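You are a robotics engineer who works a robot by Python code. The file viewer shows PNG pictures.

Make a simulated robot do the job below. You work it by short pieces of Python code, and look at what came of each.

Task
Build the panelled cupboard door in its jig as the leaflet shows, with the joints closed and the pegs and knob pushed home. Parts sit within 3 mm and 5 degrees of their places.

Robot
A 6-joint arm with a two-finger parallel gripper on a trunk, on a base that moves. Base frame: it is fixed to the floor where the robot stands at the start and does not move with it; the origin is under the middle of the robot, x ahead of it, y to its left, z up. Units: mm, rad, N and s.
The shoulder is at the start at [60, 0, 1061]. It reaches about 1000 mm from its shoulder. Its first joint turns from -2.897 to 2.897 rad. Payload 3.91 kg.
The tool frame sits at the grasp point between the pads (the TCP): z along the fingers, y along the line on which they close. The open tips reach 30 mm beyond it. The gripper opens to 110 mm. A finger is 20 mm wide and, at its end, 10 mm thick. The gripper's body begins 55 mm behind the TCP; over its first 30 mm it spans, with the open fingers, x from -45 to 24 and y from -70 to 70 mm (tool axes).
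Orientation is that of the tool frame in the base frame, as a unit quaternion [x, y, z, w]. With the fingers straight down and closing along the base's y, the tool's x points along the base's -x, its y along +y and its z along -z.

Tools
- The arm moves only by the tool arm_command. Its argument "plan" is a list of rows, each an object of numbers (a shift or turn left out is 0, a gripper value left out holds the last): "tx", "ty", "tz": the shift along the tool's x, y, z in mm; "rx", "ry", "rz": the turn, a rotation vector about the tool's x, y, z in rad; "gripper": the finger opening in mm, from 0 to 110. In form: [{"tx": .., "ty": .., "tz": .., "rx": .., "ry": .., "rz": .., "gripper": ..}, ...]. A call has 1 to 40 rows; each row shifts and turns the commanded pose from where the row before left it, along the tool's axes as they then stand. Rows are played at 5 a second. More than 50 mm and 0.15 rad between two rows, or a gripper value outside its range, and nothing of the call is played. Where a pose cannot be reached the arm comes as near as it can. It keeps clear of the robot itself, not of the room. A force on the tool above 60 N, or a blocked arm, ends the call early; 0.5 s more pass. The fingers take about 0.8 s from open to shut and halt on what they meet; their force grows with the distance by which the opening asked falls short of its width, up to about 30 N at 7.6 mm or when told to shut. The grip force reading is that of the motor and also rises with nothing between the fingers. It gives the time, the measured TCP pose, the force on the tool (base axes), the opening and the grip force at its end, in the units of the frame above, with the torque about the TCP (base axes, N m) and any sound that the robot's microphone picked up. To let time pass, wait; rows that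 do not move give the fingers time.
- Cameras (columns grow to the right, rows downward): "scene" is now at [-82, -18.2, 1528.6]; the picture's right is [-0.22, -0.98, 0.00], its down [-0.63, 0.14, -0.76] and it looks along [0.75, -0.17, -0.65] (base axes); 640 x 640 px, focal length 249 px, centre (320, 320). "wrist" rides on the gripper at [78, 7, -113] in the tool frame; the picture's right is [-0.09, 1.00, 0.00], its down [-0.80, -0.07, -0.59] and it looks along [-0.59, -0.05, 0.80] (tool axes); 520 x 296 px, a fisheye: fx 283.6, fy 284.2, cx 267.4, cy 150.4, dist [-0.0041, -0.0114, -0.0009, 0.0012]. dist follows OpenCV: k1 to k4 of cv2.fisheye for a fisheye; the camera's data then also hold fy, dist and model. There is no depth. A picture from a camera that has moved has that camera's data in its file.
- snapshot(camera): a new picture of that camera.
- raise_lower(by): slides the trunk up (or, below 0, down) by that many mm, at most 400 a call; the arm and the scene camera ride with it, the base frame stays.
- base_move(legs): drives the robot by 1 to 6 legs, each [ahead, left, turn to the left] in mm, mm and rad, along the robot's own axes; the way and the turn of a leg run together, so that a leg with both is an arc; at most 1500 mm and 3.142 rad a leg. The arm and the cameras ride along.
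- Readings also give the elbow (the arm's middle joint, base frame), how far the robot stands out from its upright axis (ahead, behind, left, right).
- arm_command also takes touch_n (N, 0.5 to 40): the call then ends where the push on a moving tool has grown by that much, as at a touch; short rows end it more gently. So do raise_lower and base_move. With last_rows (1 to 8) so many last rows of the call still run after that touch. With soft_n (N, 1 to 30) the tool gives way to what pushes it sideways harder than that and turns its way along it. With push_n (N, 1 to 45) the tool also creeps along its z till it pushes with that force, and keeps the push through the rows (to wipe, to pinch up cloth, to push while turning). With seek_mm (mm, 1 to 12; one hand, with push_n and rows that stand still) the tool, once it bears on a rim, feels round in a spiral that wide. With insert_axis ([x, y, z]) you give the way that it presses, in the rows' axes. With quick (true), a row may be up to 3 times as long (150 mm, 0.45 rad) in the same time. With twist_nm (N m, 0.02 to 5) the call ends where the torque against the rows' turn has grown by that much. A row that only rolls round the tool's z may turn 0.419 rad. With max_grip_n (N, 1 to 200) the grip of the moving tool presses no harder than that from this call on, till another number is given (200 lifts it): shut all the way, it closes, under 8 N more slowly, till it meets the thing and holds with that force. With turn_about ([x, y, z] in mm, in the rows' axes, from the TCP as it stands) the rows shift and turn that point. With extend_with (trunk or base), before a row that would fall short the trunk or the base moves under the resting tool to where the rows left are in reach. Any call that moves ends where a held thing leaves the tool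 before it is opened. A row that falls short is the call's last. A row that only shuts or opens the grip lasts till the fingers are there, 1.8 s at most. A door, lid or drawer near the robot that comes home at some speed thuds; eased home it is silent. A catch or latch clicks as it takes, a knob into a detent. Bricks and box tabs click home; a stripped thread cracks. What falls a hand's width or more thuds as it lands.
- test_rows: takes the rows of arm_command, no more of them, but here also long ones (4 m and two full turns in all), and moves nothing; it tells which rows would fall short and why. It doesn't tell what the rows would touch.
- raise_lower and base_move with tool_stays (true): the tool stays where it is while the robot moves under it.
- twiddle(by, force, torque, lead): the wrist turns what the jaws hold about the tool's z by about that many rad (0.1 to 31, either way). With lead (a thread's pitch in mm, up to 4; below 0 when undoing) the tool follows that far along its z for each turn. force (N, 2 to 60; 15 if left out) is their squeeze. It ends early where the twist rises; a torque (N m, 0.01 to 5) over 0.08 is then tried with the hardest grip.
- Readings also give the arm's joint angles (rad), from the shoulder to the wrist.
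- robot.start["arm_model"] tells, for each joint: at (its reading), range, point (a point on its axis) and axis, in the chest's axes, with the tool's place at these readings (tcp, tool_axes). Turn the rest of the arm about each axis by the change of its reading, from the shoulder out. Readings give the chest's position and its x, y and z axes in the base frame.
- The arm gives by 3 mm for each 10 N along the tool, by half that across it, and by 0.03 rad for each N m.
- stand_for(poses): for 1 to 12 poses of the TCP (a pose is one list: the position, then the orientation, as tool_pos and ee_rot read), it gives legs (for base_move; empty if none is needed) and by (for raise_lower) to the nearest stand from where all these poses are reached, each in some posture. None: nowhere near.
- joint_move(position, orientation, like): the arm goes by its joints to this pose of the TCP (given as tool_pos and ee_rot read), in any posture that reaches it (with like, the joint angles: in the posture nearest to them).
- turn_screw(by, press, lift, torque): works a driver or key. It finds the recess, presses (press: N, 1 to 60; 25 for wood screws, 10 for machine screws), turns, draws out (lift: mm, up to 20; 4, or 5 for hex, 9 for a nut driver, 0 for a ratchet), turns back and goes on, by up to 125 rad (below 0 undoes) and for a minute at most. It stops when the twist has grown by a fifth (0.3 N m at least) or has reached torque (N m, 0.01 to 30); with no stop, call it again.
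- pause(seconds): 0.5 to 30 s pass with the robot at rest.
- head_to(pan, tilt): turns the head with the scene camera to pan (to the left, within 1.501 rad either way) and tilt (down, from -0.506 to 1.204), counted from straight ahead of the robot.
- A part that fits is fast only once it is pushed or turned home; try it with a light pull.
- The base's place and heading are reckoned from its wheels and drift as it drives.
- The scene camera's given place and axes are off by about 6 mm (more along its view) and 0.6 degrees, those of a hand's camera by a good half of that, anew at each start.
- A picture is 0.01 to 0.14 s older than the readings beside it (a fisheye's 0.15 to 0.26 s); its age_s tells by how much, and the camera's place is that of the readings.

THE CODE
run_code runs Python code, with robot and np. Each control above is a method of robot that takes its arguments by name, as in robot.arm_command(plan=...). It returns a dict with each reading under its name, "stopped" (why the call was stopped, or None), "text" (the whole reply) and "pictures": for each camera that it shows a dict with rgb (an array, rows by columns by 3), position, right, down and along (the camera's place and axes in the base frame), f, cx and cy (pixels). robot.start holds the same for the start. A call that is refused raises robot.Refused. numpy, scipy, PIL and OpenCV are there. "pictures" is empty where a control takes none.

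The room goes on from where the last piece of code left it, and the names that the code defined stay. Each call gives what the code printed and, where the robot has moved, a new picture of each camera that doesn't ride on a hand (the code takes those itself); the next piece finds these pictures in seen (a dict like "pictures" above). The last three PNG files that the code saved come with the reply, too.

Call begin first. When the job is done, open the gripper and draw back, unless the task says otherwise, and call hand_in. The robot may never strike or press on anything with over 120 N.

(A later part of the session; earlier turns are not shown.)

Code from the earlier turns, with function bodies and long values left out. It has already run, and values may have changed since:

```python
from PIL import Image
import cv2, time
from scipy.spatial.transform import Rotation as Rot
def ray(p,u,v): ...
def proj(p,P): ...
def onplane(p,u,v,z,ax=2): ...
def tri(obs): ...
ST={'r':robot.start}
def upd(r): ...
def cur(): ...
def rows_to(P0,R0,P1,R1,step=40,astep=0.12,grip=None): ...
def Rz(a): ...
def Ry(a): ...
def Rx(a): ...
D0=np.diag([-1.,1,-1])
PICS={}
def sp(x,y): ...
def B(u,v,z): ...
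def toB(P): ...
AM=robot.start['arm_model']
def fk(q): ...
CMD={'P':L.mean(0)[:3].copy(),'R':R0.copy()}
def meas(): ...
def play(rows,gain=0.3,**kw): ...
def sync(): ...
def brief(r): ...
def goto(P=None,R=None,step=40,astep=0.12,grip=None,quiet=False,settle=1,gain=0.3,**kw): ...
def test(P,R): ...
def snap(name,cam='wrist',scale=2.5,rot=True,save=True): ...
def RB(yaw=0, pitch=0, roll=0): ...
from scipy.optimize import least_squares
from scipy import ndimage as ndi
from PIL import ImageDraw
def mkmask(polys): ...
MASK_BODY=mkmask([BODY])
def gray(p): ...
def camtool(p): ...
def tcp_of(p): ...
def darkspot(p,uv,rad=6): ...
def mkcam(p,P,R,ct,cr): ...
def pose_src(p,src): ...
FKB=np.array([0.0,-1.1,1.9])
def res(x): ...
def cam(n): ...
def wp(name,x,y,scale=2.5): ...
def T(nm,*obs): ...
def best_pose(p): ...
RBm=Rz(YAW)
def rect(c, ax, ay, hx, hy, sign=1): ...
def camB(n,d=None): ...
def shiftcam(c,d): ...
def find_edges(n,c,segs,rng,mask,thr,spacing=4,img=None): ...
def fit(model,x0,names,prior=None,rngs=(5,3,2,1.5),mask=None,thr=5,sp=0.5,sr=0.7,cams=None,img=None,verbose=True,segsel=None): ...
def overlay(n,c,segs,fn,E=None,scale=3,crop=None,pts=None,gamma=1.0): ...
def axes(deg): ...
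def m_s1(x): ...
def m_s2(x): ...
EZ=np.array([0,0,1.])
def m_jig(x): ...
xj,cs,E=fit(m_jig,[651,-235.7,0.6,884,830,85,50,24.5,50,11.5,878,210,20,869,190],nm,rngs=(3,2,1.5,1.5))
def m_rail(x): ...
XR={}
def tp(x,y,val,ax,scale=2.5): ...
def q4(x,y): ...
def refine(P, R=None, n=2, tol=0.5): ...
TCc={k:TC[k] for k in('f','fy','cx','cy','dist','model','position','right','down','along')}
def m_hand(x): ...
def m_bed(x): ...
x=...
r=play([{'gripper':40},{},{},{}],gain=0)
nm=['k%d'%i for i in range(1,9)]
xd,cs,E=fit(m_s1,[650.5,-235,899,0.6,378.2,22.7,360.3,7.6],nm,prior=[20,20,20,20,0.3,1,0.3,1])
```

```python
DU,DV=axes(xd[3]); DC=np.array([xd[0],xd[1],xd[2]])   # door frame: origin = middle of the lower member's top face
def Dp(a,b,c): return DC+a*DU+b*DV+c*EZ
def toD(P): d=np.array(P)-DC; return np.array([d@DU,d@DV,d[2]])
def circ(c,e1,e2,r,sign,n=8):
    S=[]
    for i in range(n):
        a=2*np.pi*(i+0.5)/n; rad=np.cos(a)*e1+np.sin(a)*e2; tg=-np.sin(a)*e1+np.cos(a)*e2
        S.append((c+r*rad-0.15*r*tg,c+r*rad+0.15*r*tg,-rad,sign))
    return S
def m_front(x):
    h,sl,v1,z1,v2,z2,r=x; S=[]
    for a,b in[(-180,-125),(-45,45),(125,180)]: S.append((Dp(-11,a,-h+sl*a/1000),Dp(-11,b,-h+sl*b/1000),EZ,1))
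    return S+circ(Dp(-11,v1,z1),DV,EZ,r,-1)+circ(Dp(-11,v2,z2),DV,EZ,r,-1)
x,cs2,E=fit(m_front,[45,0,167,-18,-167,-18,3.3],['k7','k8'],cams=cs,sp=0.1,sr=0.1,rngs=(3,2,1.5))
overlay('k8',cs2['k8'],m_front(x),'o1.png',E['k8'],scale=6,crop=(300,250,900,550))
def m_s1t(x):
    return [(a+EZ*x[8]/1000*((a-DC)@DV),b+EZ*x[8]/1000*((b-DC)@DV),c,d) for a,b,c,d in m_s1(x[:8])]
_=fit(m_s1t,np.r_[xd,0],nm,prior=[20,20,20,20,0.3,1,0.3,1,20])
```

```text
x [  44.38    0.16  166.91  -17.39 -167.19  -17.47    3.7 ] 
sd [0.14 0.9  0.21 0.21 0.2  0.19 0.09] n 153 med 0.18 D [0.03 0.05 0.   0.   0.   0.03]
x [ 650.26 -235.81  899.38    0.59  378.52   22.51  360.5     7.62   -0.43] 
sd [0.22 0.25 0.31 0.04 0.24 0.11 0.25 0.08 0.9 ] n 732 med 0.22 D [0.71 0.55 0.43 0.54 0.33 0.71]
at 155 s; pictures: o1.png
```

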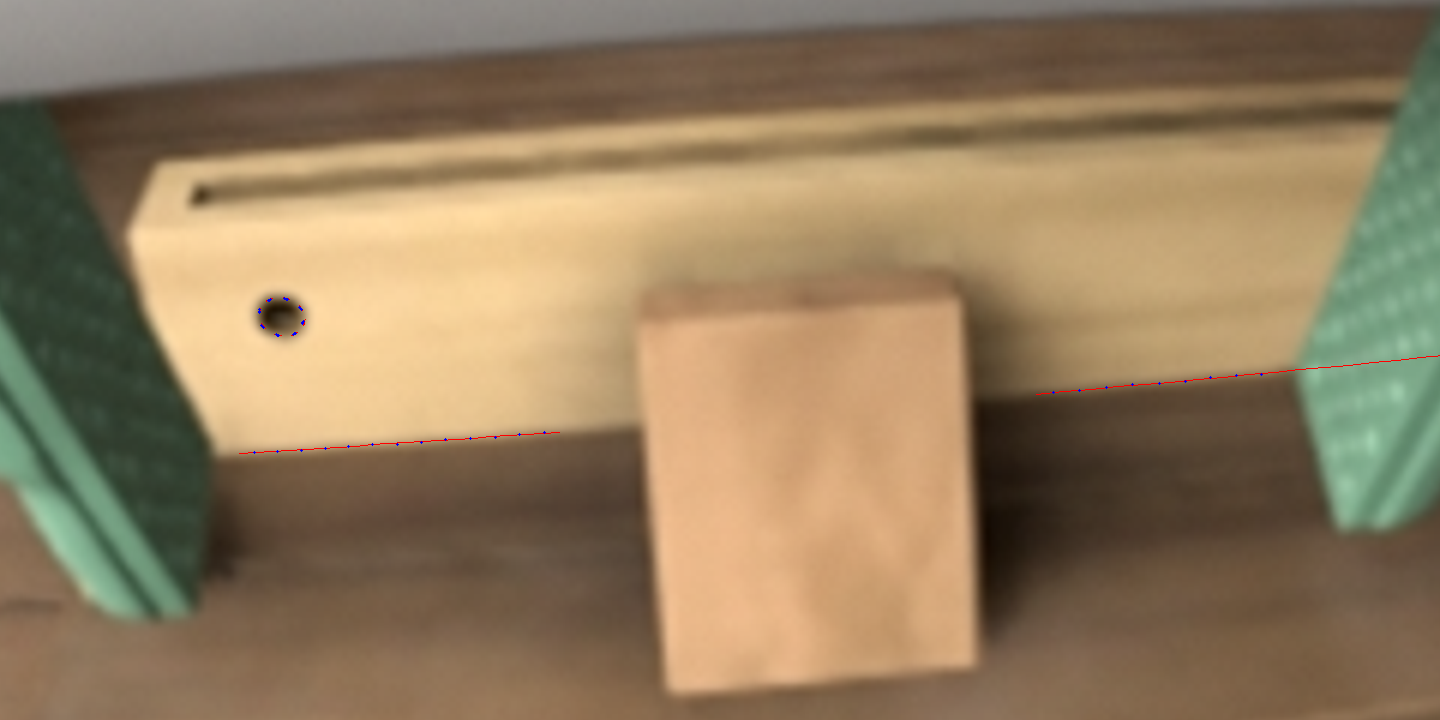

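```python
goto(B(540,-100,1080),RB(0,0),quiet=True)
goto(B(600,400,1080),RB(0.8,0),quiet=True)
goto(B(760,400,1030),RB(2.0,0),quiet=True)
test(B(770,400,900),RB(2.6,-0.15))
def show(n,fn,crop=None,scale=2.5,gamma=1):
    rgb=(255*(PICS[n]['rgb']/255.)**gamma).astype(np.uint8)
    im=Image.fromarray(rgb).resize((int(520*scale),int(296*scale)),Image.BICUBIC).rotate(180)
    if crop: im=im.crop([int(v*scale/2.5) for v in crop])
    if fn: im.save(fn)
    return im
show('b7','o1.png',(300,270,1000,740),5,0.55)
show('g2','o2.png',(0,330,330,740),7,0.8)
```

```text
t 163.7 B [ 727.6  400.2 1037.5] cmd [ 727.6  400.2 1037.5] F_B [ 0.1  0.1 -0.8] T [ 0.02 -0.   -0.01] w 109.6 gf 0.1 stop None
    ['out of reach, approached as far as the arm can: row 9 (row 9: joint 3 at its end (1 is at the shoulder); short by 18.0 mm and 0.122 rad)']
would fall short: row 1, 2 (row 1: joint 3 at its end (1 is at the shoulder); short by 32.0 mm and 0.192 rad; no clear posture reaches the last pose from here; it does with the base 100.0 mm ahead and 0.0 to the left; it does with the tool turned by [0.332, -0.401, -0.07] rad about the base axes; with extend_with the robot looks for a place from which the rows are in reach)
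at 164 s; pictures: scene, o1.png, o2.png
```

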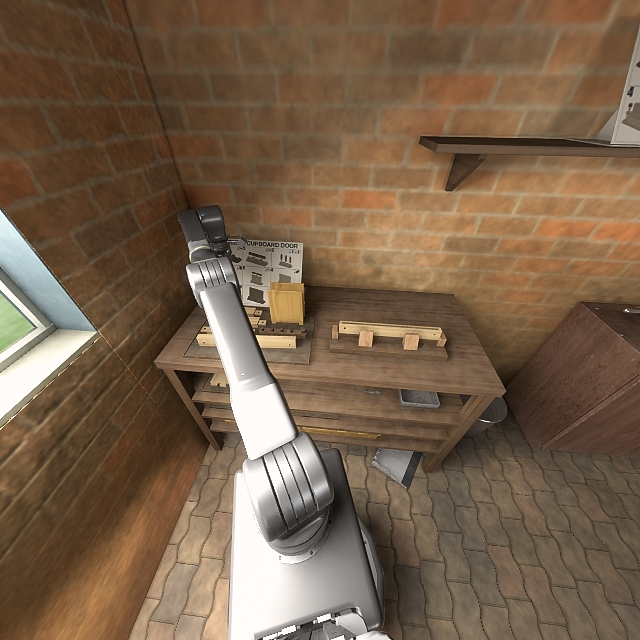

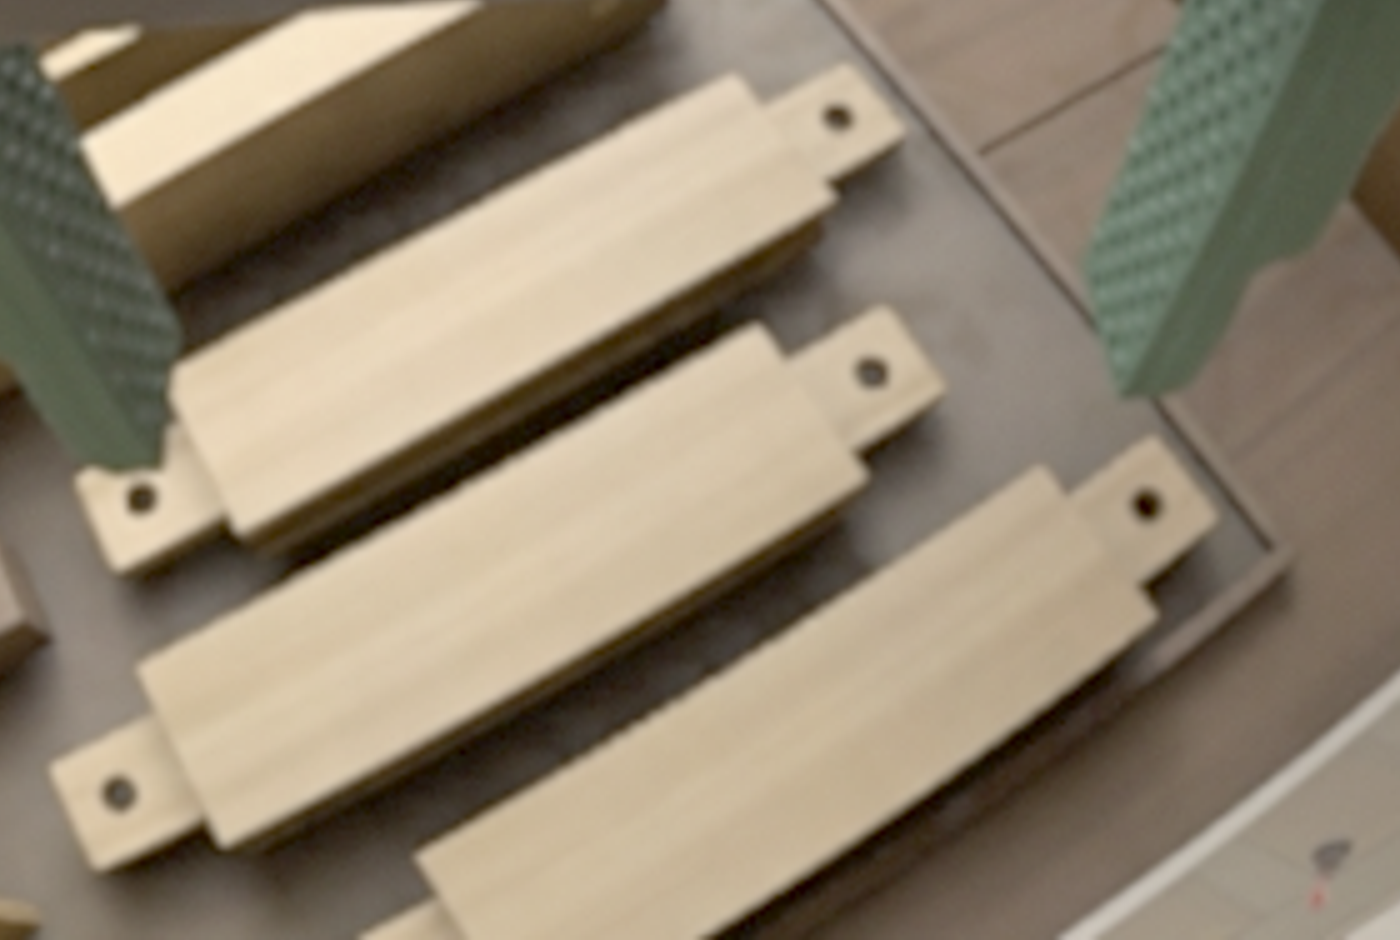

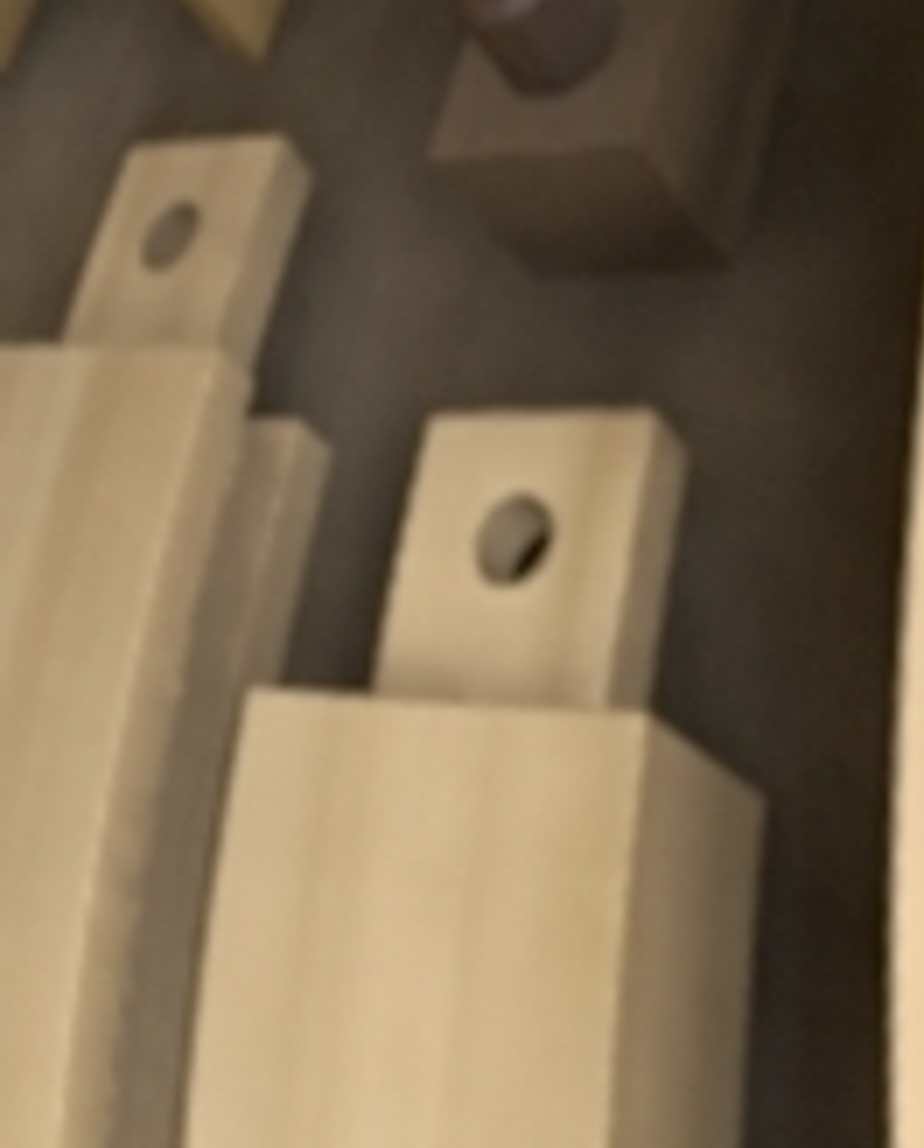

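```python
YD=np.radians(xd[3])
def testpath(poses):
    P,R=CMD['P'],CMD['R']; rows=[]
    for P1,R1 in poses:
        rows+=rows_to(P,R,np.array(P1,float),R1,200,0.5); P,R=np.array(P1,float),R1
    t=robot.test_rows(plan=rows); print(len(rows),t['text'])
Rins=RB(YD,-np.pi/2); print(RBm.T@Rins)
goto(B(640,400,1000),RB(1.2,0))
for yw,k in[(-np.pi/2,'m'),(-np.pi/2,'n'),(np.pi/2,'f'),(-np.pi/2,'f')]:
    x=XR[k]
    testpath([(B(x[0],x[1],950),RB(yw)),(B(x[0],x[1]-40*np.sign(yw),840),RB(yw)),(B(x[0],x[1],950),RB(yw))])
for v in(-69,-236,-403):
    testpath([(B(560,300,1050),RB(0)),(B(560,-100,1050),RB(0)),(B(600,-100,1050),Rins),(B(631,v,1000),Rins),(B(631,v,935),Rins),(B(560,v,935),Rins)])
```

```text
[[-0.    -0.011  1.   ]
 [-0.     1.     0.011]
 [-1.     0.    -0.   ]]
t 166.0 B [638.9 399.8 999.8] cmd [639.7 399.9 999.9] F_B [ 0.   0.3 -1.5] T [ 0.03 -0.01  0.01] w 109.6 gf 0.1 stop None
8 every row is in reach
8 every row is in reach
3 would fall short: row 1, 2, 3 (row 1: joint 3 at its end (1 is at the shoulder); short by 24.0 mm and 0.07 rad; no clear posture reaches the last pose from here; it does with the base 100.0 mm ahead and 0.0 to the left; it does with the tool turned by [-0.157, -0.489, 0.0] rad about the base axes; with extend_with the robot looks for a place from which the rows are in reach)
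8 would fall short: row 6, 7, 8 (row 6: joint 3 at its end (1 is at the shoulder); short by 24.0 mm and 0.471 rad; no clear posture reaches the last pose from here; it does with the base 100.0 mm ahead and 0.0 to the left; it does with the tool turned by [0.227, -0.471, 0.0] rad about the base axes; with extend_with the robot looks for a place from which the rows are in reach)
12 would fall short: row 12 (row 12: joint 6 at its end (1 is at the shoulder); short by 73.0 mm and 0.017 rad; another posture of the arm reaches the last pose; with extend_with the robot looks for a place from which the rows are in reach)
12 every row is in reach
13 every row is in reach
at 166 s; pictures: scene
```

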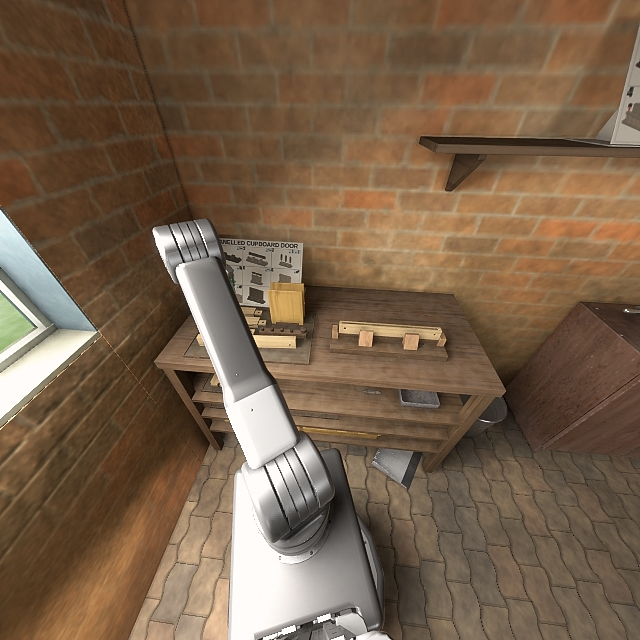

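```python
x=XR['f']
for z in(840,870,900):
    testpath([(B(700,370,900),RB(np.pi/2)),(B(x[0]+1,x[1]-42,z),RB(np.pi/2+0.03))])
for u in (600,590,580,570):
  testpath([(B(560,300,1050),RB(0)),(B(560,-100,1050),RB(0)),(B(600,-100,1050),Rins),(B(631,-69,1000),Rins),(B(631,-69,940),Rins),(B(u,-69,940),Rins)])
```

```text
2 every row is in reach
2 every row is in reach
2 every row is in reach
12 would fall short: row 12 (row 12: joint 6 at its end (1 is at the shoulder); short by 32.0 mm and 0.017 rad; another posture of the arm reaches the last pose; with extend_with the robot looks for a place from which the rows are in reach)
12 would fall short: row 12 (row 12: joint 6 at its end (1 is at the shoulder); short by 43.0 mm and 0.017 rad; another posture of the arm reaches the last pose; with extend_with the robot looks for a place from which the rows are in reach)
12 would fall short: row 12 (row 12: joint 6 at its end (1 is at the shoulder); short by 52.0 mm and 0.017 rad; another posture of the arm reaches the last pose; with extend_with the robot looks for a place from which the rows are in reach)
12 would fall short: row 12 (row 12: joint 6 at its end (1 is at the shoulder); short by 62.0 mm and 0.017 rad; another posture of the arm reaches the last pose; with extend_with the robot looks for a place from which the rows are in reach)
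at 166 s; pictures: scene
```

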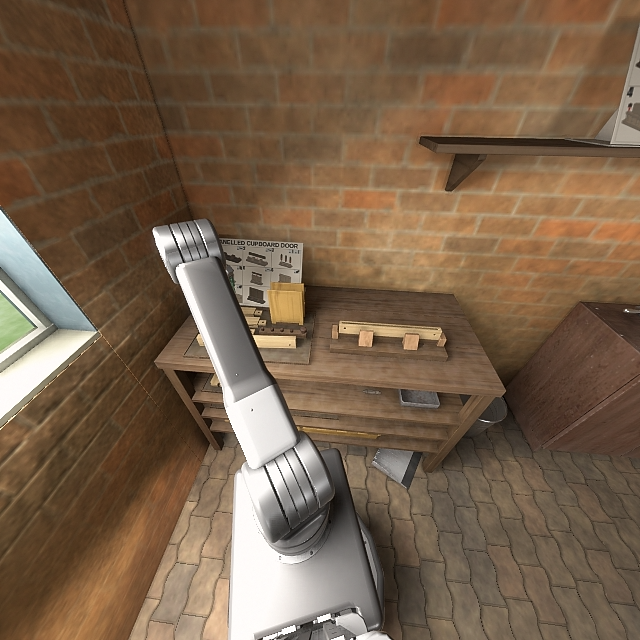

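```python
RNG=np.array(AM['range'])
def ik(P,R,q0,dz=0):
    ch=np.array(ST['r']['chest position'])+[0,0,dz]; idx=[0,1,3,4,5,6]
    def res(z):
        q=np.zeros(7);q[idx]=z; Pf,Rf=fk(q)
        return np.r_[Pf+ch-FKB-P,300*Rot.from_matrix(Rf@R.T).as_rotvec()]
    s=least_squares(res,np.array(q0,float)[idx]); q=np.zeros(7);q[idx]=s.x
    ok=np.linalg.norm(s.fun)<1 and (q>=RNG[:,0]-1e-6).all() and (q<=RNG[:,1]+1e-6).all()
    return q,ok
print(ST['r']['joint angles'])
for dz in(0,-150):
  for v in(-69,-236,-403):
    for u,z in[(631,1000),(631,940),(570,940),(600,882),(600,1075)]:
        print(dz,v,u,z,*ik(B(u,v,z),Rins,[0.6,0.5,0,2.0,0,-1,0],dz))
```

```text
[-0.353, 1.033, 0.0, 0.731, 0.0, 1.363, -0.525]
0 -69 631 1000 [ 0.389  0.928  0.     1.924 -0.083 -1.282  0.023] True
0 -69 631 940 [ 0.389  1.092  0.     1.883 -0.081 -1.404  0.013] True
0 -69 570 940 [ 0.403  1.099  0.     2.048 -0.094 -1.576 -0.001] True
0 -69 600 882 [ 0.396  1.254  0.     1.901 -0.087 -1.584 -0.002] True
0 -69 600 1075 [ 0.395  0.697  0.     2.026 -0.094 -1.154  0.037] True
0 -236 631 1000 [ 0.804  0.98   0.     1.783 -0.526 -1.239  0.186] True
0 -236 631 940 [ 0.803  1.122  0.     1.743 -0.51  -1.328  0.133] True
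0 -236 570 940 [ 0.88   1.102  0.     1.897 -0.576 -1.451  0.076] True
0 -236 600 882 [ 0.839  1.254  0.     1.762 -0.533 -1.462  0.063] True
0 -236 600 1075 [ 0.843  0.78   0.     1.88  -0.589 -1.16   0.259] True
0 -403 631 1000 [ 1.102  1.1    0.     1.452 -0.885 -1.17   0.444] True
0 -403 631 940 [ 1.1    1.219  0.     1.415 -0.858 -1.221  0.376] True
0 -403 570 940 [ 1.188  1.18   0.     1.554 -0.921 -1.314  0.321] True
0 -403 600 882 [ 1.141  1.32   0.     1.431 -0.871 -1.311  0.295] True
0 -403 600 1075 [ 1.149  0.934  0.     1.54  -0.958 -1.144  0.53 ] True
-150 -69 631 1000 [ 0.389  0.539  0.     1.91  -0.104 -0.88   0.065] True
-150 -69 631 940 [ 0.389  0.686  0.     1.936 -0.092 -1.052  0.045] True
-150 -69 570 940 [ 0.403  0.626  0.     2.108 -0.102 -1.164  0.039] True
-150 -69 600 882 [ 0.395  0.822  0.     2.023 -0.09  -1.275  0.025] True
-150 -69 600 1075 [ 0.396  0.325  0.     1.926 -0.137 -0.685  0.106] True
-150 -236 631 1000 [ 0.812  0.654  0.     1.78  -0.626 -0.965  0.39 ] True
-150 -236 631 940 [ 0.807  0.776  0.     1.798 -0.573 -1.079  0.295] True
-150 -236 570 940 [ 0.885  0.719  0.     1.953 -0.629 -1.181  0.269] True
-150 -236 600 882 [ 0.842  0.883  0.     1.875 -0.566 -1.242  0.202] True
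-150 -236 600 1075 [ 0.859  0.478  0.     1.806 -0.753 -0.869  0.543] True
-150 -403 631 1000 [ 1.113  0.841  0.     1.449 -1.005 -1.021  0.687] True
-150 -403 631 940 [ 1.108  0.937  0.     1.467 -0.946 -1.082  0.576] True
-150 -403 570 940 [ 1.196  0.88   0.     1.604 -0.998 -1.174  0.538] True
-150 -403 600 882 [ 1.147  1.013  0.     1.536 -0.929 -1.187  0.463] True
-150 -403 600 1075 [ 1.166  0.701  0.     1.466 -1.117 -0.998  0.837] True
at 166 s; pictures: none, as the robot has not moved
```

```python
YF=1.0
def rail_grasp(k,sg,off=39):
    x=XR[k]; eu,ev=axes(x[3]); R=RB(-sg*np.pi/2+np.radians(x[3]))
    Pb=np.array([x[0],x[1],839.0])+sg*off*ev
    return RBm@Pb-YF*R[:,1],R
Pg,Rg=rail_grasp('m',1)
goto(Pg+[0,0,100],Rg,grip=52,quiet=True)
refine(Pg+[0,0,30],Rg,3)
snap('r1',save=False)
def finger_mask(w):
    # silhouettes of both fingers at opening w, from a box model
    m=Image.new('L',(520,296),0); d=ImageDraw.Draw(m)
    for s in(1,-1):
        for (z0,z1,t) in[(-50,1,15.5),(0,30,10)]:
            pts=np.array([[x,1.0+s*(w/2+y),z] for x in(-10.5,10.5) for y in(-0.3,t) for z in np.linspace(z0,z1,4)])
            u=proj(TCc,pts).astype(np.float32); h=cv2.convexHull(u)[:,0]
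            d.polygon([tuple(a) for a in h],fill=255)
    return ndi.binary_dilation(np.array(m)>0,iterations=1)|MASK_BODY
x,cs,E=fit(m_rail,XR['m'],['r1'],prior=[5,5,0.3,1,0.1,0.3,0.3,1,0.3],mask=finger_mask(52),sp=0.01,sr=0.01,rngs=(4,2,1.5))
print(XR['m'])
overlay('r1',cs['r1'],m_rail(x),'o1.png',E['r1'])
```

```text
err B [-0.66 -0.07  1.39] rot mrad [ 2.3  3.3 -4.7]
x [699.12 378.61 829.18   1.11 158.31  43.78 220.64  25.91 821.51] 
sd [0.07 0.12 0.29 0.07 0.1  0.13 0.3  0.21 0.3 ] n 84 med 0.13 D [0. 0. 0. 0. 0. 0.]
[698.682 378.995 829.321   1.199 158.31   44.314 220.644  26.588 821.532]
at 174 s; pictures: scene, o1.png
```

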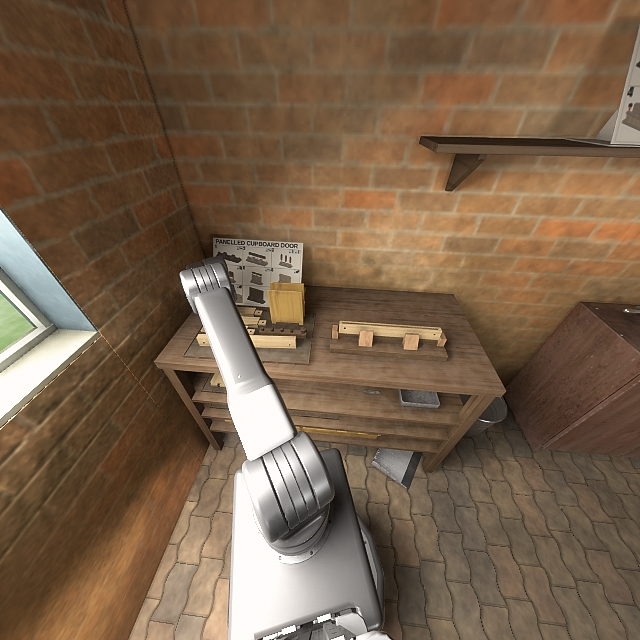

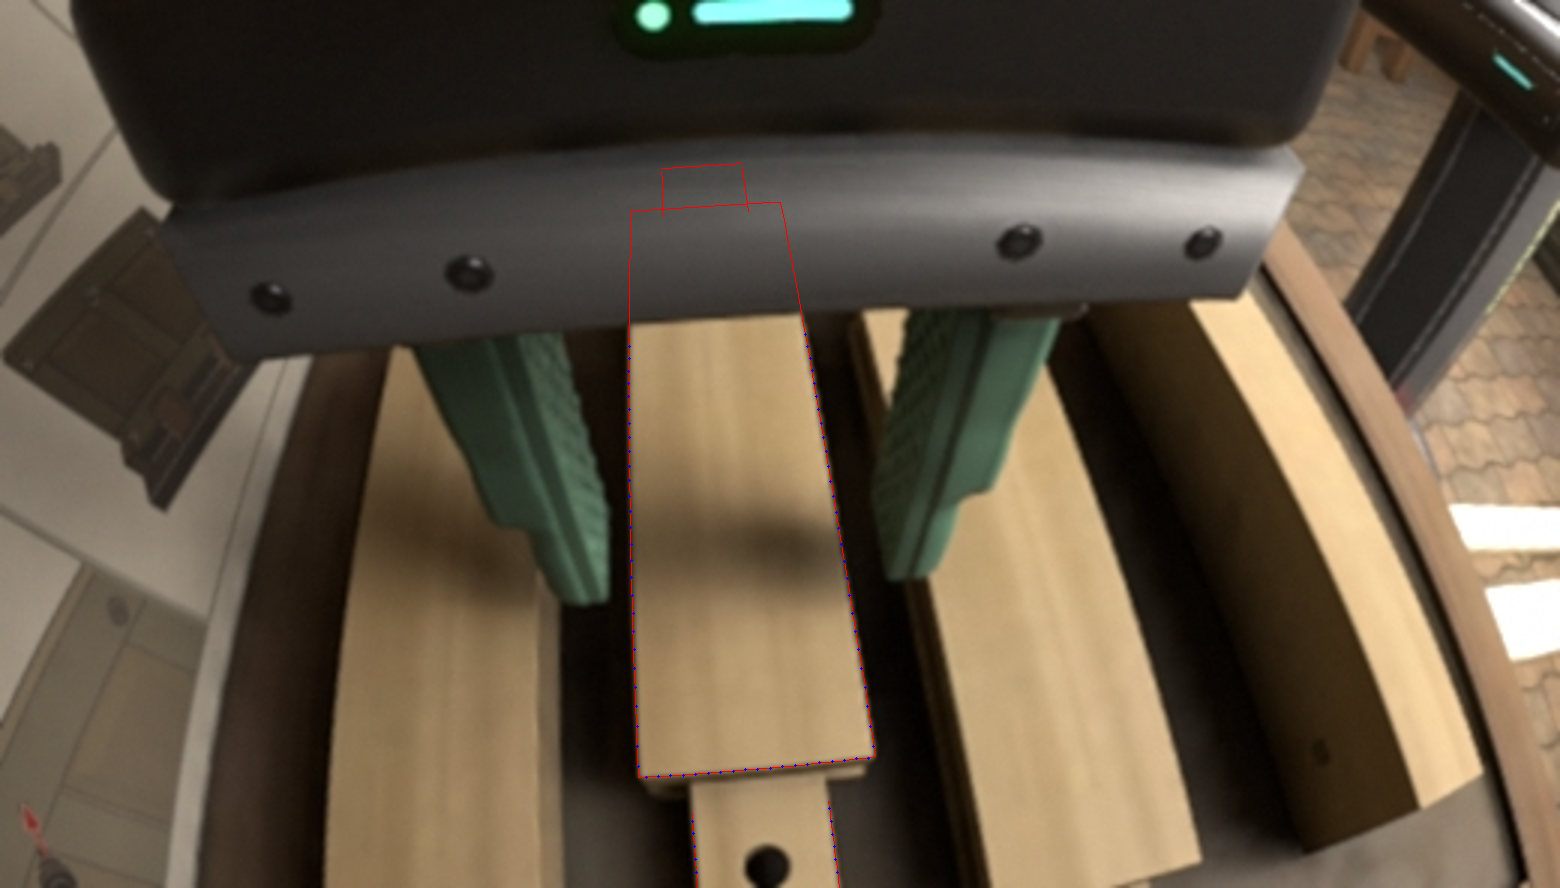

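```python
def m_rail_hand(x):
    # rail in tool frame: x0 = lower shoulder, y, z = front face, a = turn about z, b = tilt about y, c = roll about x
    x0,y,z,a,b,c,W,Wt=x
    R=Rot.from_rotvec(np.radians([c,b,a])).as_matrix(); o=np.array([0,y,z]); ex,ey,ez=R.T
    P=lambda i,j,k=0:o+i*ex+j*ey+k*ez
    S=[(P(x0,-W/2),P(x0,-14),-ex,0),(P(x0,14),P(x0,W/2),-ex,0),(P(x0,-12),P(x0,12),-ex,0)]
    for s in(1,-1):
        S.append((P(-45,s*W/2),P(-10,s*W/2),-s*ey,0)); S.append((P(12,s*W/2),P(x0,s*W/2),-s*ey,0))
        S.append((P(x0+4,s*Wt/2,7.3),P(x0+26,s*Wt/2,7.3),-s*ey,0))
    return S
def inhand(n,x0,prior=[3,3,2,2,2,0.5,0.05,0.1],fn=None,w=44):
    x,cs,E=fit(m_rail_hand,x0,[n],prior=prior,cams={n:TCc},mask=finger_mask(w),sp=0.01,sr=0.01,rngs=(3,2,1.5),thr=3)
    if fn: overlay(n,TCc,m_rail_hand(x),fn,E[n])
    return x
r=goto(Pg+B(0.3,0,0),Rg,step=10,touch_n=5)
r=play([{'gripper':0},{},{},{}]); brief(r)
snap('r2',save=False); P_,R_=best_pose(PICS['r2']); print(toB(P_),Rot.from_matrix(R_@Rg.T).as_rotvec()*1000)
h0=inhand('r2',[40,1,toB(P_)[2]-829.3,0,0,0,43.9,26],fn='o1.png')
goto(CMD['P']+[0,0,15],step=8,settle=3)
goto(CMD['P']+[0,0,60],step=30,settle=3)
snap('r3',save=False); h1=inhand('r3',h0,fn='o2.png')
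```

```text
t 175.4 B [696.9 417.8 840.8] cmd [697.1 417.9 839.5] F_B [ 1.  -0.7  0.2] T [ 0.02 -0.    0.01] w 51.9 gf 0.0 stop None
t 177.0 B [696.9 417.8 841. ] cmd [697.1 417.9 840. ] F_B [-0.6  0.1  0.3] T [0.05 0.01 0.03] w 43.6 gf 30.5 stop None
    ['meanF_B [0.1  0.1  0.39]']
[696.497 418.238 840.777] [ 2.502 -2.798 -3.46 ]
x [38.55  1.07 13.15 -0.71 -0.49 -0.09 43.9  26.  ] 
sd [0.14 0.07 0.38 0.09 0.57 0.45 0.05 0.09] n 71 med 0.14 D [0. 0. 0. 0. 0. 0.]
t 178.6 B [696.8 419.4 856.8] cmd [697.  418.4 855.5] F_B [ 0.1  0.1 -0.6] T [0.02 0.02 0.  ] w 43.6 gf 30.1 stop None
    ['meanF_B [-0.06  0.03 -0.95]']
t 179.8 B [697.4 417.8 914.6] cmd [697.1 418.2 915.2] F_B [ 0.3 -0.3 -1.2] T [ 0.02 -0.02  0.04] w 43.6 gf 29.9 stop None
    ['meanF_B [ 0.02  0.05 -0.49]']
x [38.25  0.91 14.17 -0.74 -0.39 -0.08 43.9  25.98] 
sd [0.15 0.08 0.43 0.1  0.62 0.45 0.05 0.09] n 71 med 0.15 D [0. 0. 0. 0. 0. 0.]
at 180 s; pictures: scene, o1.png, o2.png
```

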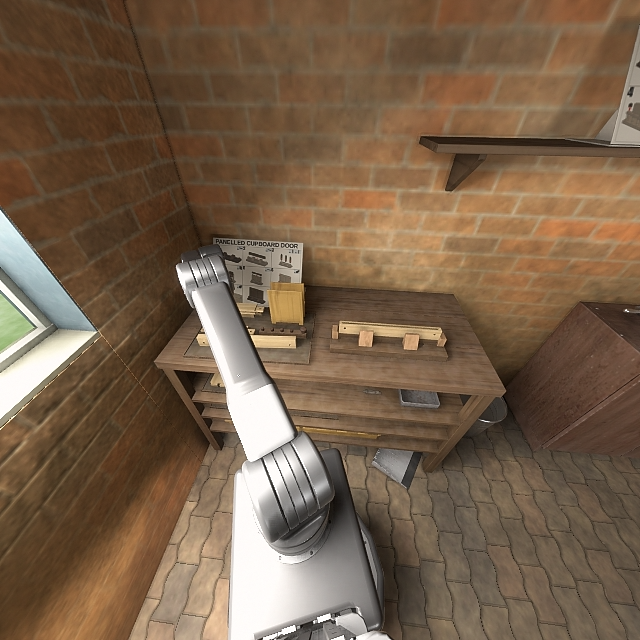

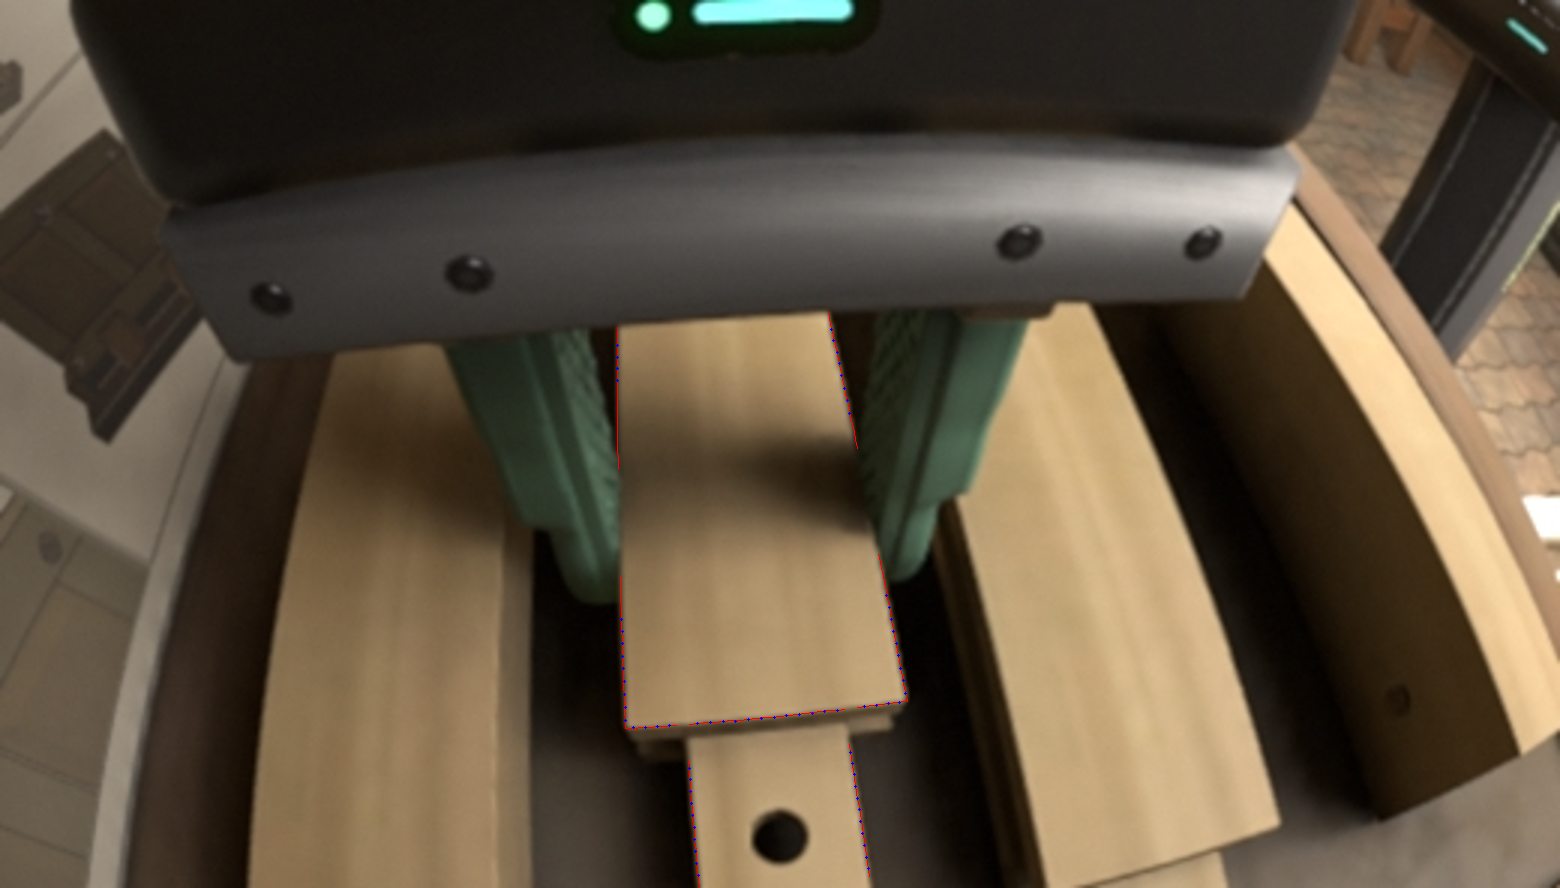

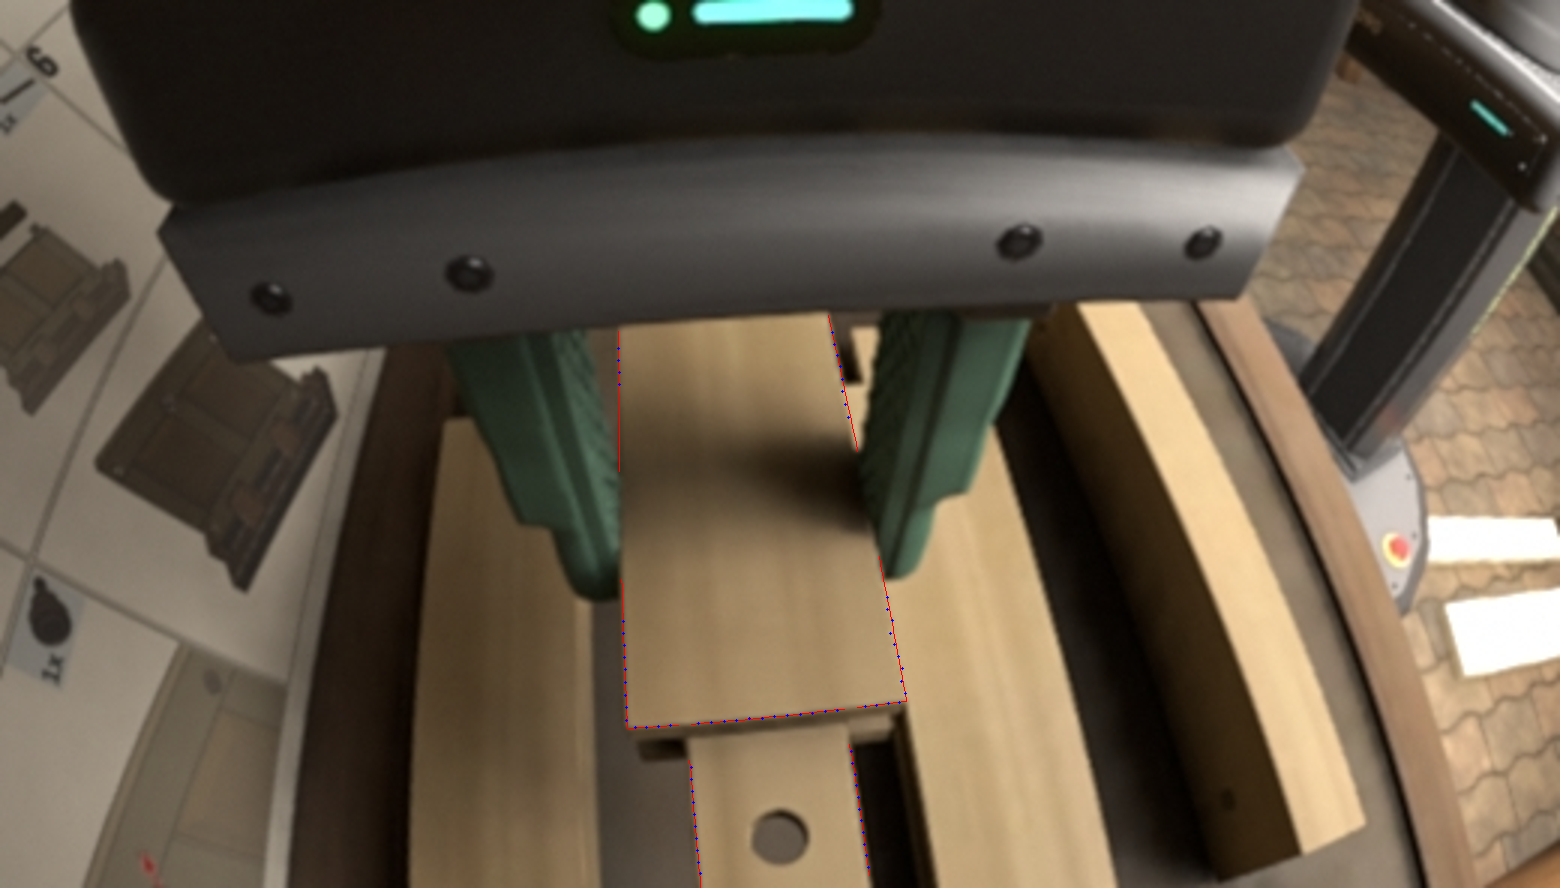

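```python
goto(B(560,400,1000),RB(-np.pi/2),quiet=True)
goto(B(520,250,1130),RB(-0.8),quiet=True)
goto(B(560,-200,1130),RB(0))
def jmove(P,R,q0):
    q,ok=ik(P,R,q0); print('ik',q,ok)
    r=upd(robot.joint_move(position=[float(a) for a in P],orientation=[float(a) for a in Rot.from_matrix(R).as_quat()],like=[float(a) for a in q]))
    CMD['P'],CMD['R']=np.array(P,float),R
    Pm,Rm=cur()
    if np.linalg.norm(Pm-P)>4: sync()
    brief(r); print(r['joint angles']); return r
QH=[0.8,0.8,0,1.8,-0.55,-1.15,0.25]
r=jmove(B(620,-236,1100),Rins,QH)
snap('r4',save=False); h2=inhand('r4',h0,fn='o1.png')
```

```text
t 186.9 B [ 559.1 -202.  1128.7] cmd [ 559.7 -200.6 1129.6] F_B [-0.8  0.4 -1.1] T [0.01 0.06 0.02] w 43.6 gf 30.1 stop None
ik [ 0.817  0.743  0.     1.83  -0.584 -1.08   0.301] True
Traceback (most recent call last):
  File "code38", line 13, in <module>
    r=jmove(B(620,-236,1100),Rins,QH)
  File "code38", line 7, in jmove
    r=upd(robot.joint_move(position=[float(a) for a in P],orientation=[float(a) for a in Rot.from_matrix(R).as_quat()],like=[float(a) for a in q]))
          ~~~~~~~~~~~~~~~~^^^^^^^^^^^^^^^^^^^^^^^^^^^^^^^^^^^^^^^^^^^^^^^^^^^^^^^^^^^^^^^^^^^^^^^^^^^^^^^^^^^^^^^^^^^^^^^^^^^^^^^^^^^^^^^^^^^^^^^^
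Refused: it found no way there; nothing moved
at 187 s; pictures: scene
```

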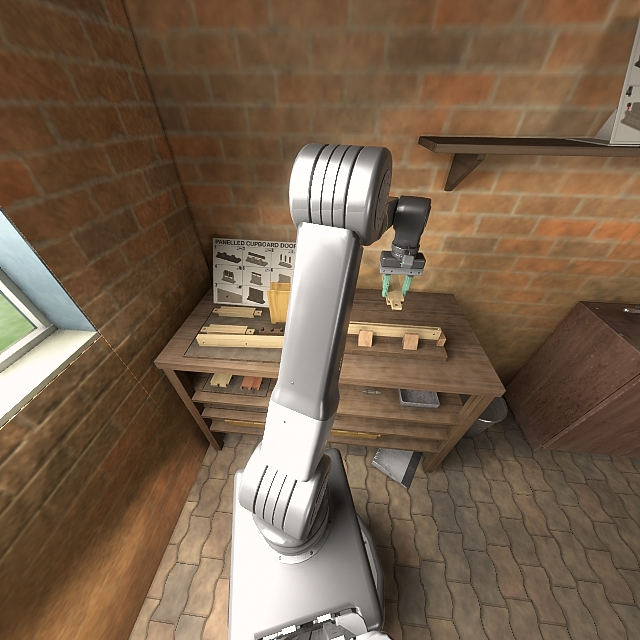

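```python
print(ST['r']['joint angles'])
SH=np.array([62.0,0.4])
def plane_pose(az,rad,z,pitch):
    return np.array([SH[0]+rad*np.cos(az),SH[1]+rad*np.sin(az),z]), Rz(az)@Ry(pitch)@D0
az=-0.72
for pt in(0,-0.4,-0.8,-1.2,-1.57):
    print(pt,*ik(*plane_pose(az,570,1120,pt),[0.72,0.5,0,1.5,0,1.2+1.3*pt,0]))
P_,R_=plane_pose(az,570,1120,-0.3); goto(P_,R_); print(ST['r']['joint angles'])
for pt in(-0.9,-1.4):
    P_,R_=plane_pose(az,570,1120,pt)
    jmove(P_,R_,[0.72,0.5,0,1.8,0,1.2+1.3*pt,0])
```

```text
[0.616, 0.585, 0.0, 1.161, 0.0, 1.393, -0.297]
0 [ 0.601  0.647  0.     1.089 -0.001  1.405  0.119] True
-0.4 [ 0.581  0.489  0.     1.398 -0.072  0.86   0.174] True
-0.8 [ 0.576  0.413  0.     1.727 -0.47   0.23   0.56 ] True
-1.2 [ 0.564  0.426  0.     1.773  0.53  -0.29  -0.456] True
-1.57 [ 0.538  0.583  0.     1.915  0.226 -0.939 -0.136] True
t 188.9 B [ 583.5 -201.2 1120.4] cmd [ 583.7 -201.8 1120.1] F_B [ 0.3  0.4 -0.7] T [0.05 0.02 0.02] w 43.6 gf 29.7 stop None
[0.588, 0.524, 0.0, 1.318, -0.04, 1.005, 0.143]
ik [ 0.735  0.415  0.     1.849 -1.724 -0.008  1.714] False
Traceback (most recent call last):
  File "code39", line 12, in <module>
    jmove(P_,R_,[0.72,0.5,0,1.8,0,1.2+1.3*pt,0])
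    ~~~~~^^^^^^^^^^^^^^^^^^^^^^^^^^^^^^^^^^^^^^^
  File "code38", line 7, in jmove
    r=upd(robot.joint_move(position=[float(a) for a in P],orientation=[float(a) for a in Rot.from_matrix(R).as_quat()],like=[float(a) for a in q]))
          ~~~~~~~~~~~~~~~~^^^^^^^^^^^^^^^^^^^^^^^^^^^^^^^^^^^^^^^^^^^^^^^^^^^^^^^^^^^^^^^^^^^^^^^^^^^^^^^^^^^^^^^^^^^^^^^^^^^^^^^^^^^^^^^^^^^^^^^^
Refused: it found no way there; nothing moved
at 189 s; pictures: scene
```

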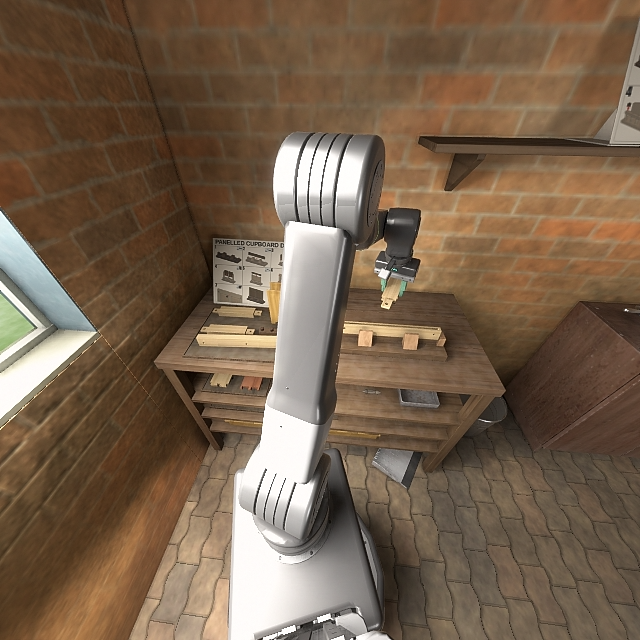

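```python
def fkw(q):
    Pf,Rf=fk(q); return Pf+np.array(ST['r']['chest position'])-FKB,Rf
def plane_q(j1,rad,z,pitch):
    # joint angles with j5=j7=0: TCP at distance rad (along the arm plane), height z, pitch from straight down (forward +)
    def res(x):
        q=np.array([j1,x[0],0,x[1],0,x[2],0]); P,R=fkw(q); e=np.array([np.cos(j1),-np.sin(j1)])
        return [(P[:2]-SH)@e-rad,P[2]-z,300*(np.arctan2(R[:2,2]@e,-R[2,2])-pitch)]
    s=least_squares(res,[0.5,1.6,1.2-1.3*pitch]); return np.array([j1,s.x[0],0,s.x[1],0,s.x[2],0])
def jgo(q):
    P,R=fkw(q)
    r=upd(robot.joint_move(position=[float(a) for a in P],orientation=[float(a) for a in Rot.from_matrix(R).as_quat()],like=[float(a) for a in q]))
    CMD['P'],CMD['R']=P,R
    if np.linalg.norm(cur()[0]-P)>4: sync()
    print(toB(r['tool_pos']).round(1),r['joint angles'],r['stopped']); return r
for pt in(0.3,0.7,1.2,1.57): q=plane_q(0.6,560,1120,pt); print(q,toB(fkw(q)[0]))
for pt in(0.7,1.2,1.5): jgo(plane_q(0.6,560,1120,pt))
```

```text
[0.6   0.51  0.    1.331 0.    1.001 0.   ] [ 578.186 -200.017 1120.   ]
[0.6   0.406 0.    1.604 0.    0.432 0.   ] [ 578.186 -200.017 1120.   ]
[ 0.6    0.432  0.     1.869  0.    -0.36   0.   ] [ 578.186 -200.017 1120.   ]
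[ 0.6    0.584  0.     1.964  0.    -0.976  0.   ] [ 578.186 -200.017 1120.   ]
[ 577.2 -200.1 1121.5] [0.602, 0.403, 0.0, 1.609, -0.002, 0.424, 0.0] None
[ 577.5 -200.  1120. ] [0.602, 0.433, 0.0, 1.871, 0.002, -0.363, 0.0] None
[ 577.6 -199.8 1120.6] [0.602, 0.546, 0.0, 1.957, 0.0, -0.86, 0.003] None
at 193 s; pictures: scene
```

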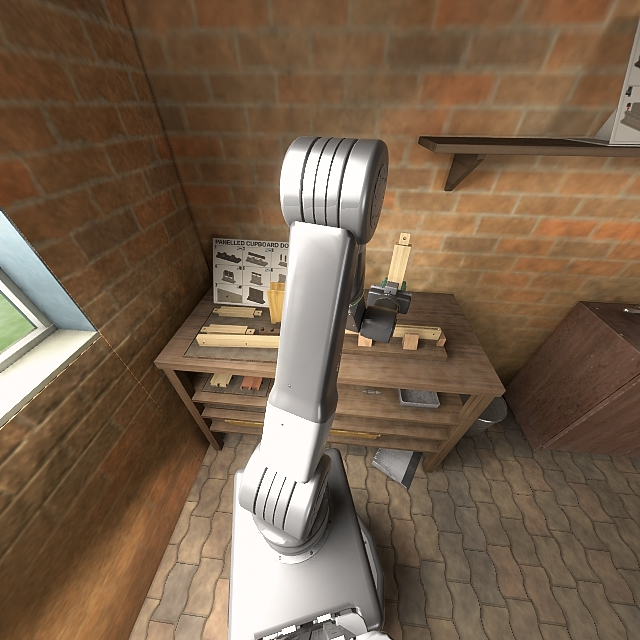

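```python
RD=RBm@np.array([-EZ,DV,DU]).T     # rail axes when standing: ex down, ey left, ez away
def rail_pose(h,du,dv,gap):
    # gap = height of the lower shoulder over the member's top
    Rh=Rot.from_rotvec(np.radians([h[5],h[4],h[3]])).as_matrix(); R=RD@Rh.T
    sh=np.array([0,h[1],h[2]])+Rh@np.array([h[0],0,11])
    return RBm@Dp(du,dv,gap)-R@sh,R
def rail_state(h,P=None,R=None):
    if P is None: m=meas(); P=(m[0]+m[2]-FKB)/2; R=m[1]
    Rh=Rot.from_rotvec(np.radians([h[5],h[4],h[3]])).as_matrix()
    sh=np.array([0,h[1],h[2]])+Rh@np.array([h[0],0,11]); tip=sh+Rh[:,0]*31
    return toD(toB(P+R@sh)).round(1),toD(toB(P+R@tip)).round(1),np.degrees(toB(Rot.from_matrix(R@Rh@RD.T).as_rotvec())).round(2)
H=np.array([38.5,1.0,12.6,-0.72,-0.22,0,43.9,26])
P_,R_=rail_pose(H,0,0,120); goto(P_,R_); print(ST['r']['joint angles'])
P_,R_=rail_pose(H,0,0,50); goto(P_,R_,step=20,touch_n=6)
P_,R_=rail_pose(H,0,0,37); refine(P_,R_,3)
snap('r4',save=False); h2=inhand('r4',h0,fn='o1.png'); print(rail_state(H,*best_pose(PICS['r4'])))
snap('sc','scene',save=False); Image.fromarray(PICS['sc']['rgb']).crop((300,250,480,400)).resize((1080,900),Image.BICUBIC).save('o2.png')
```

```text
t 194.5 B [ 627.6 -237.5 1058.3] cmd [ 626.9 -237.2 1058.1] F_B [-0.1  0.1 -1.1] T [0.01 0.03 0.04] w 43.6 gf 29.7 stop None
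[0.81, 0.84, 0.0, 1.813, -0.552, -1.14, 0.264]
t 197.7 B [ 627.  -239.3  987.4] cmd [ 626.8 -237.8  987.8] F_B [ 0.7 -0.1 -1.2] T [0.02 0.02 0.05] w 43.6 gf 30.0 stop None
err B [ 0.81 -0.18 -0.51] rot mrad [-1.6 -0.7 -5.8]
x [38.71  1.31 13.19 -0.56  1.44 -0.15 43.9  26.01] 
sd [0.16 0.08 0.41 0.1  0.61 0.44 0.05 0.09] n 60 med 0.16 D [0. 0. 0. 0. 0. 0.]
(array([ 0.6, -0.6, 37.1]), array([ 0.7, -0.7,  6.1]), array([-0.21, -0.1 , -0.22]))
at 200 s; pictures: scene, o1.png, o2.png
```

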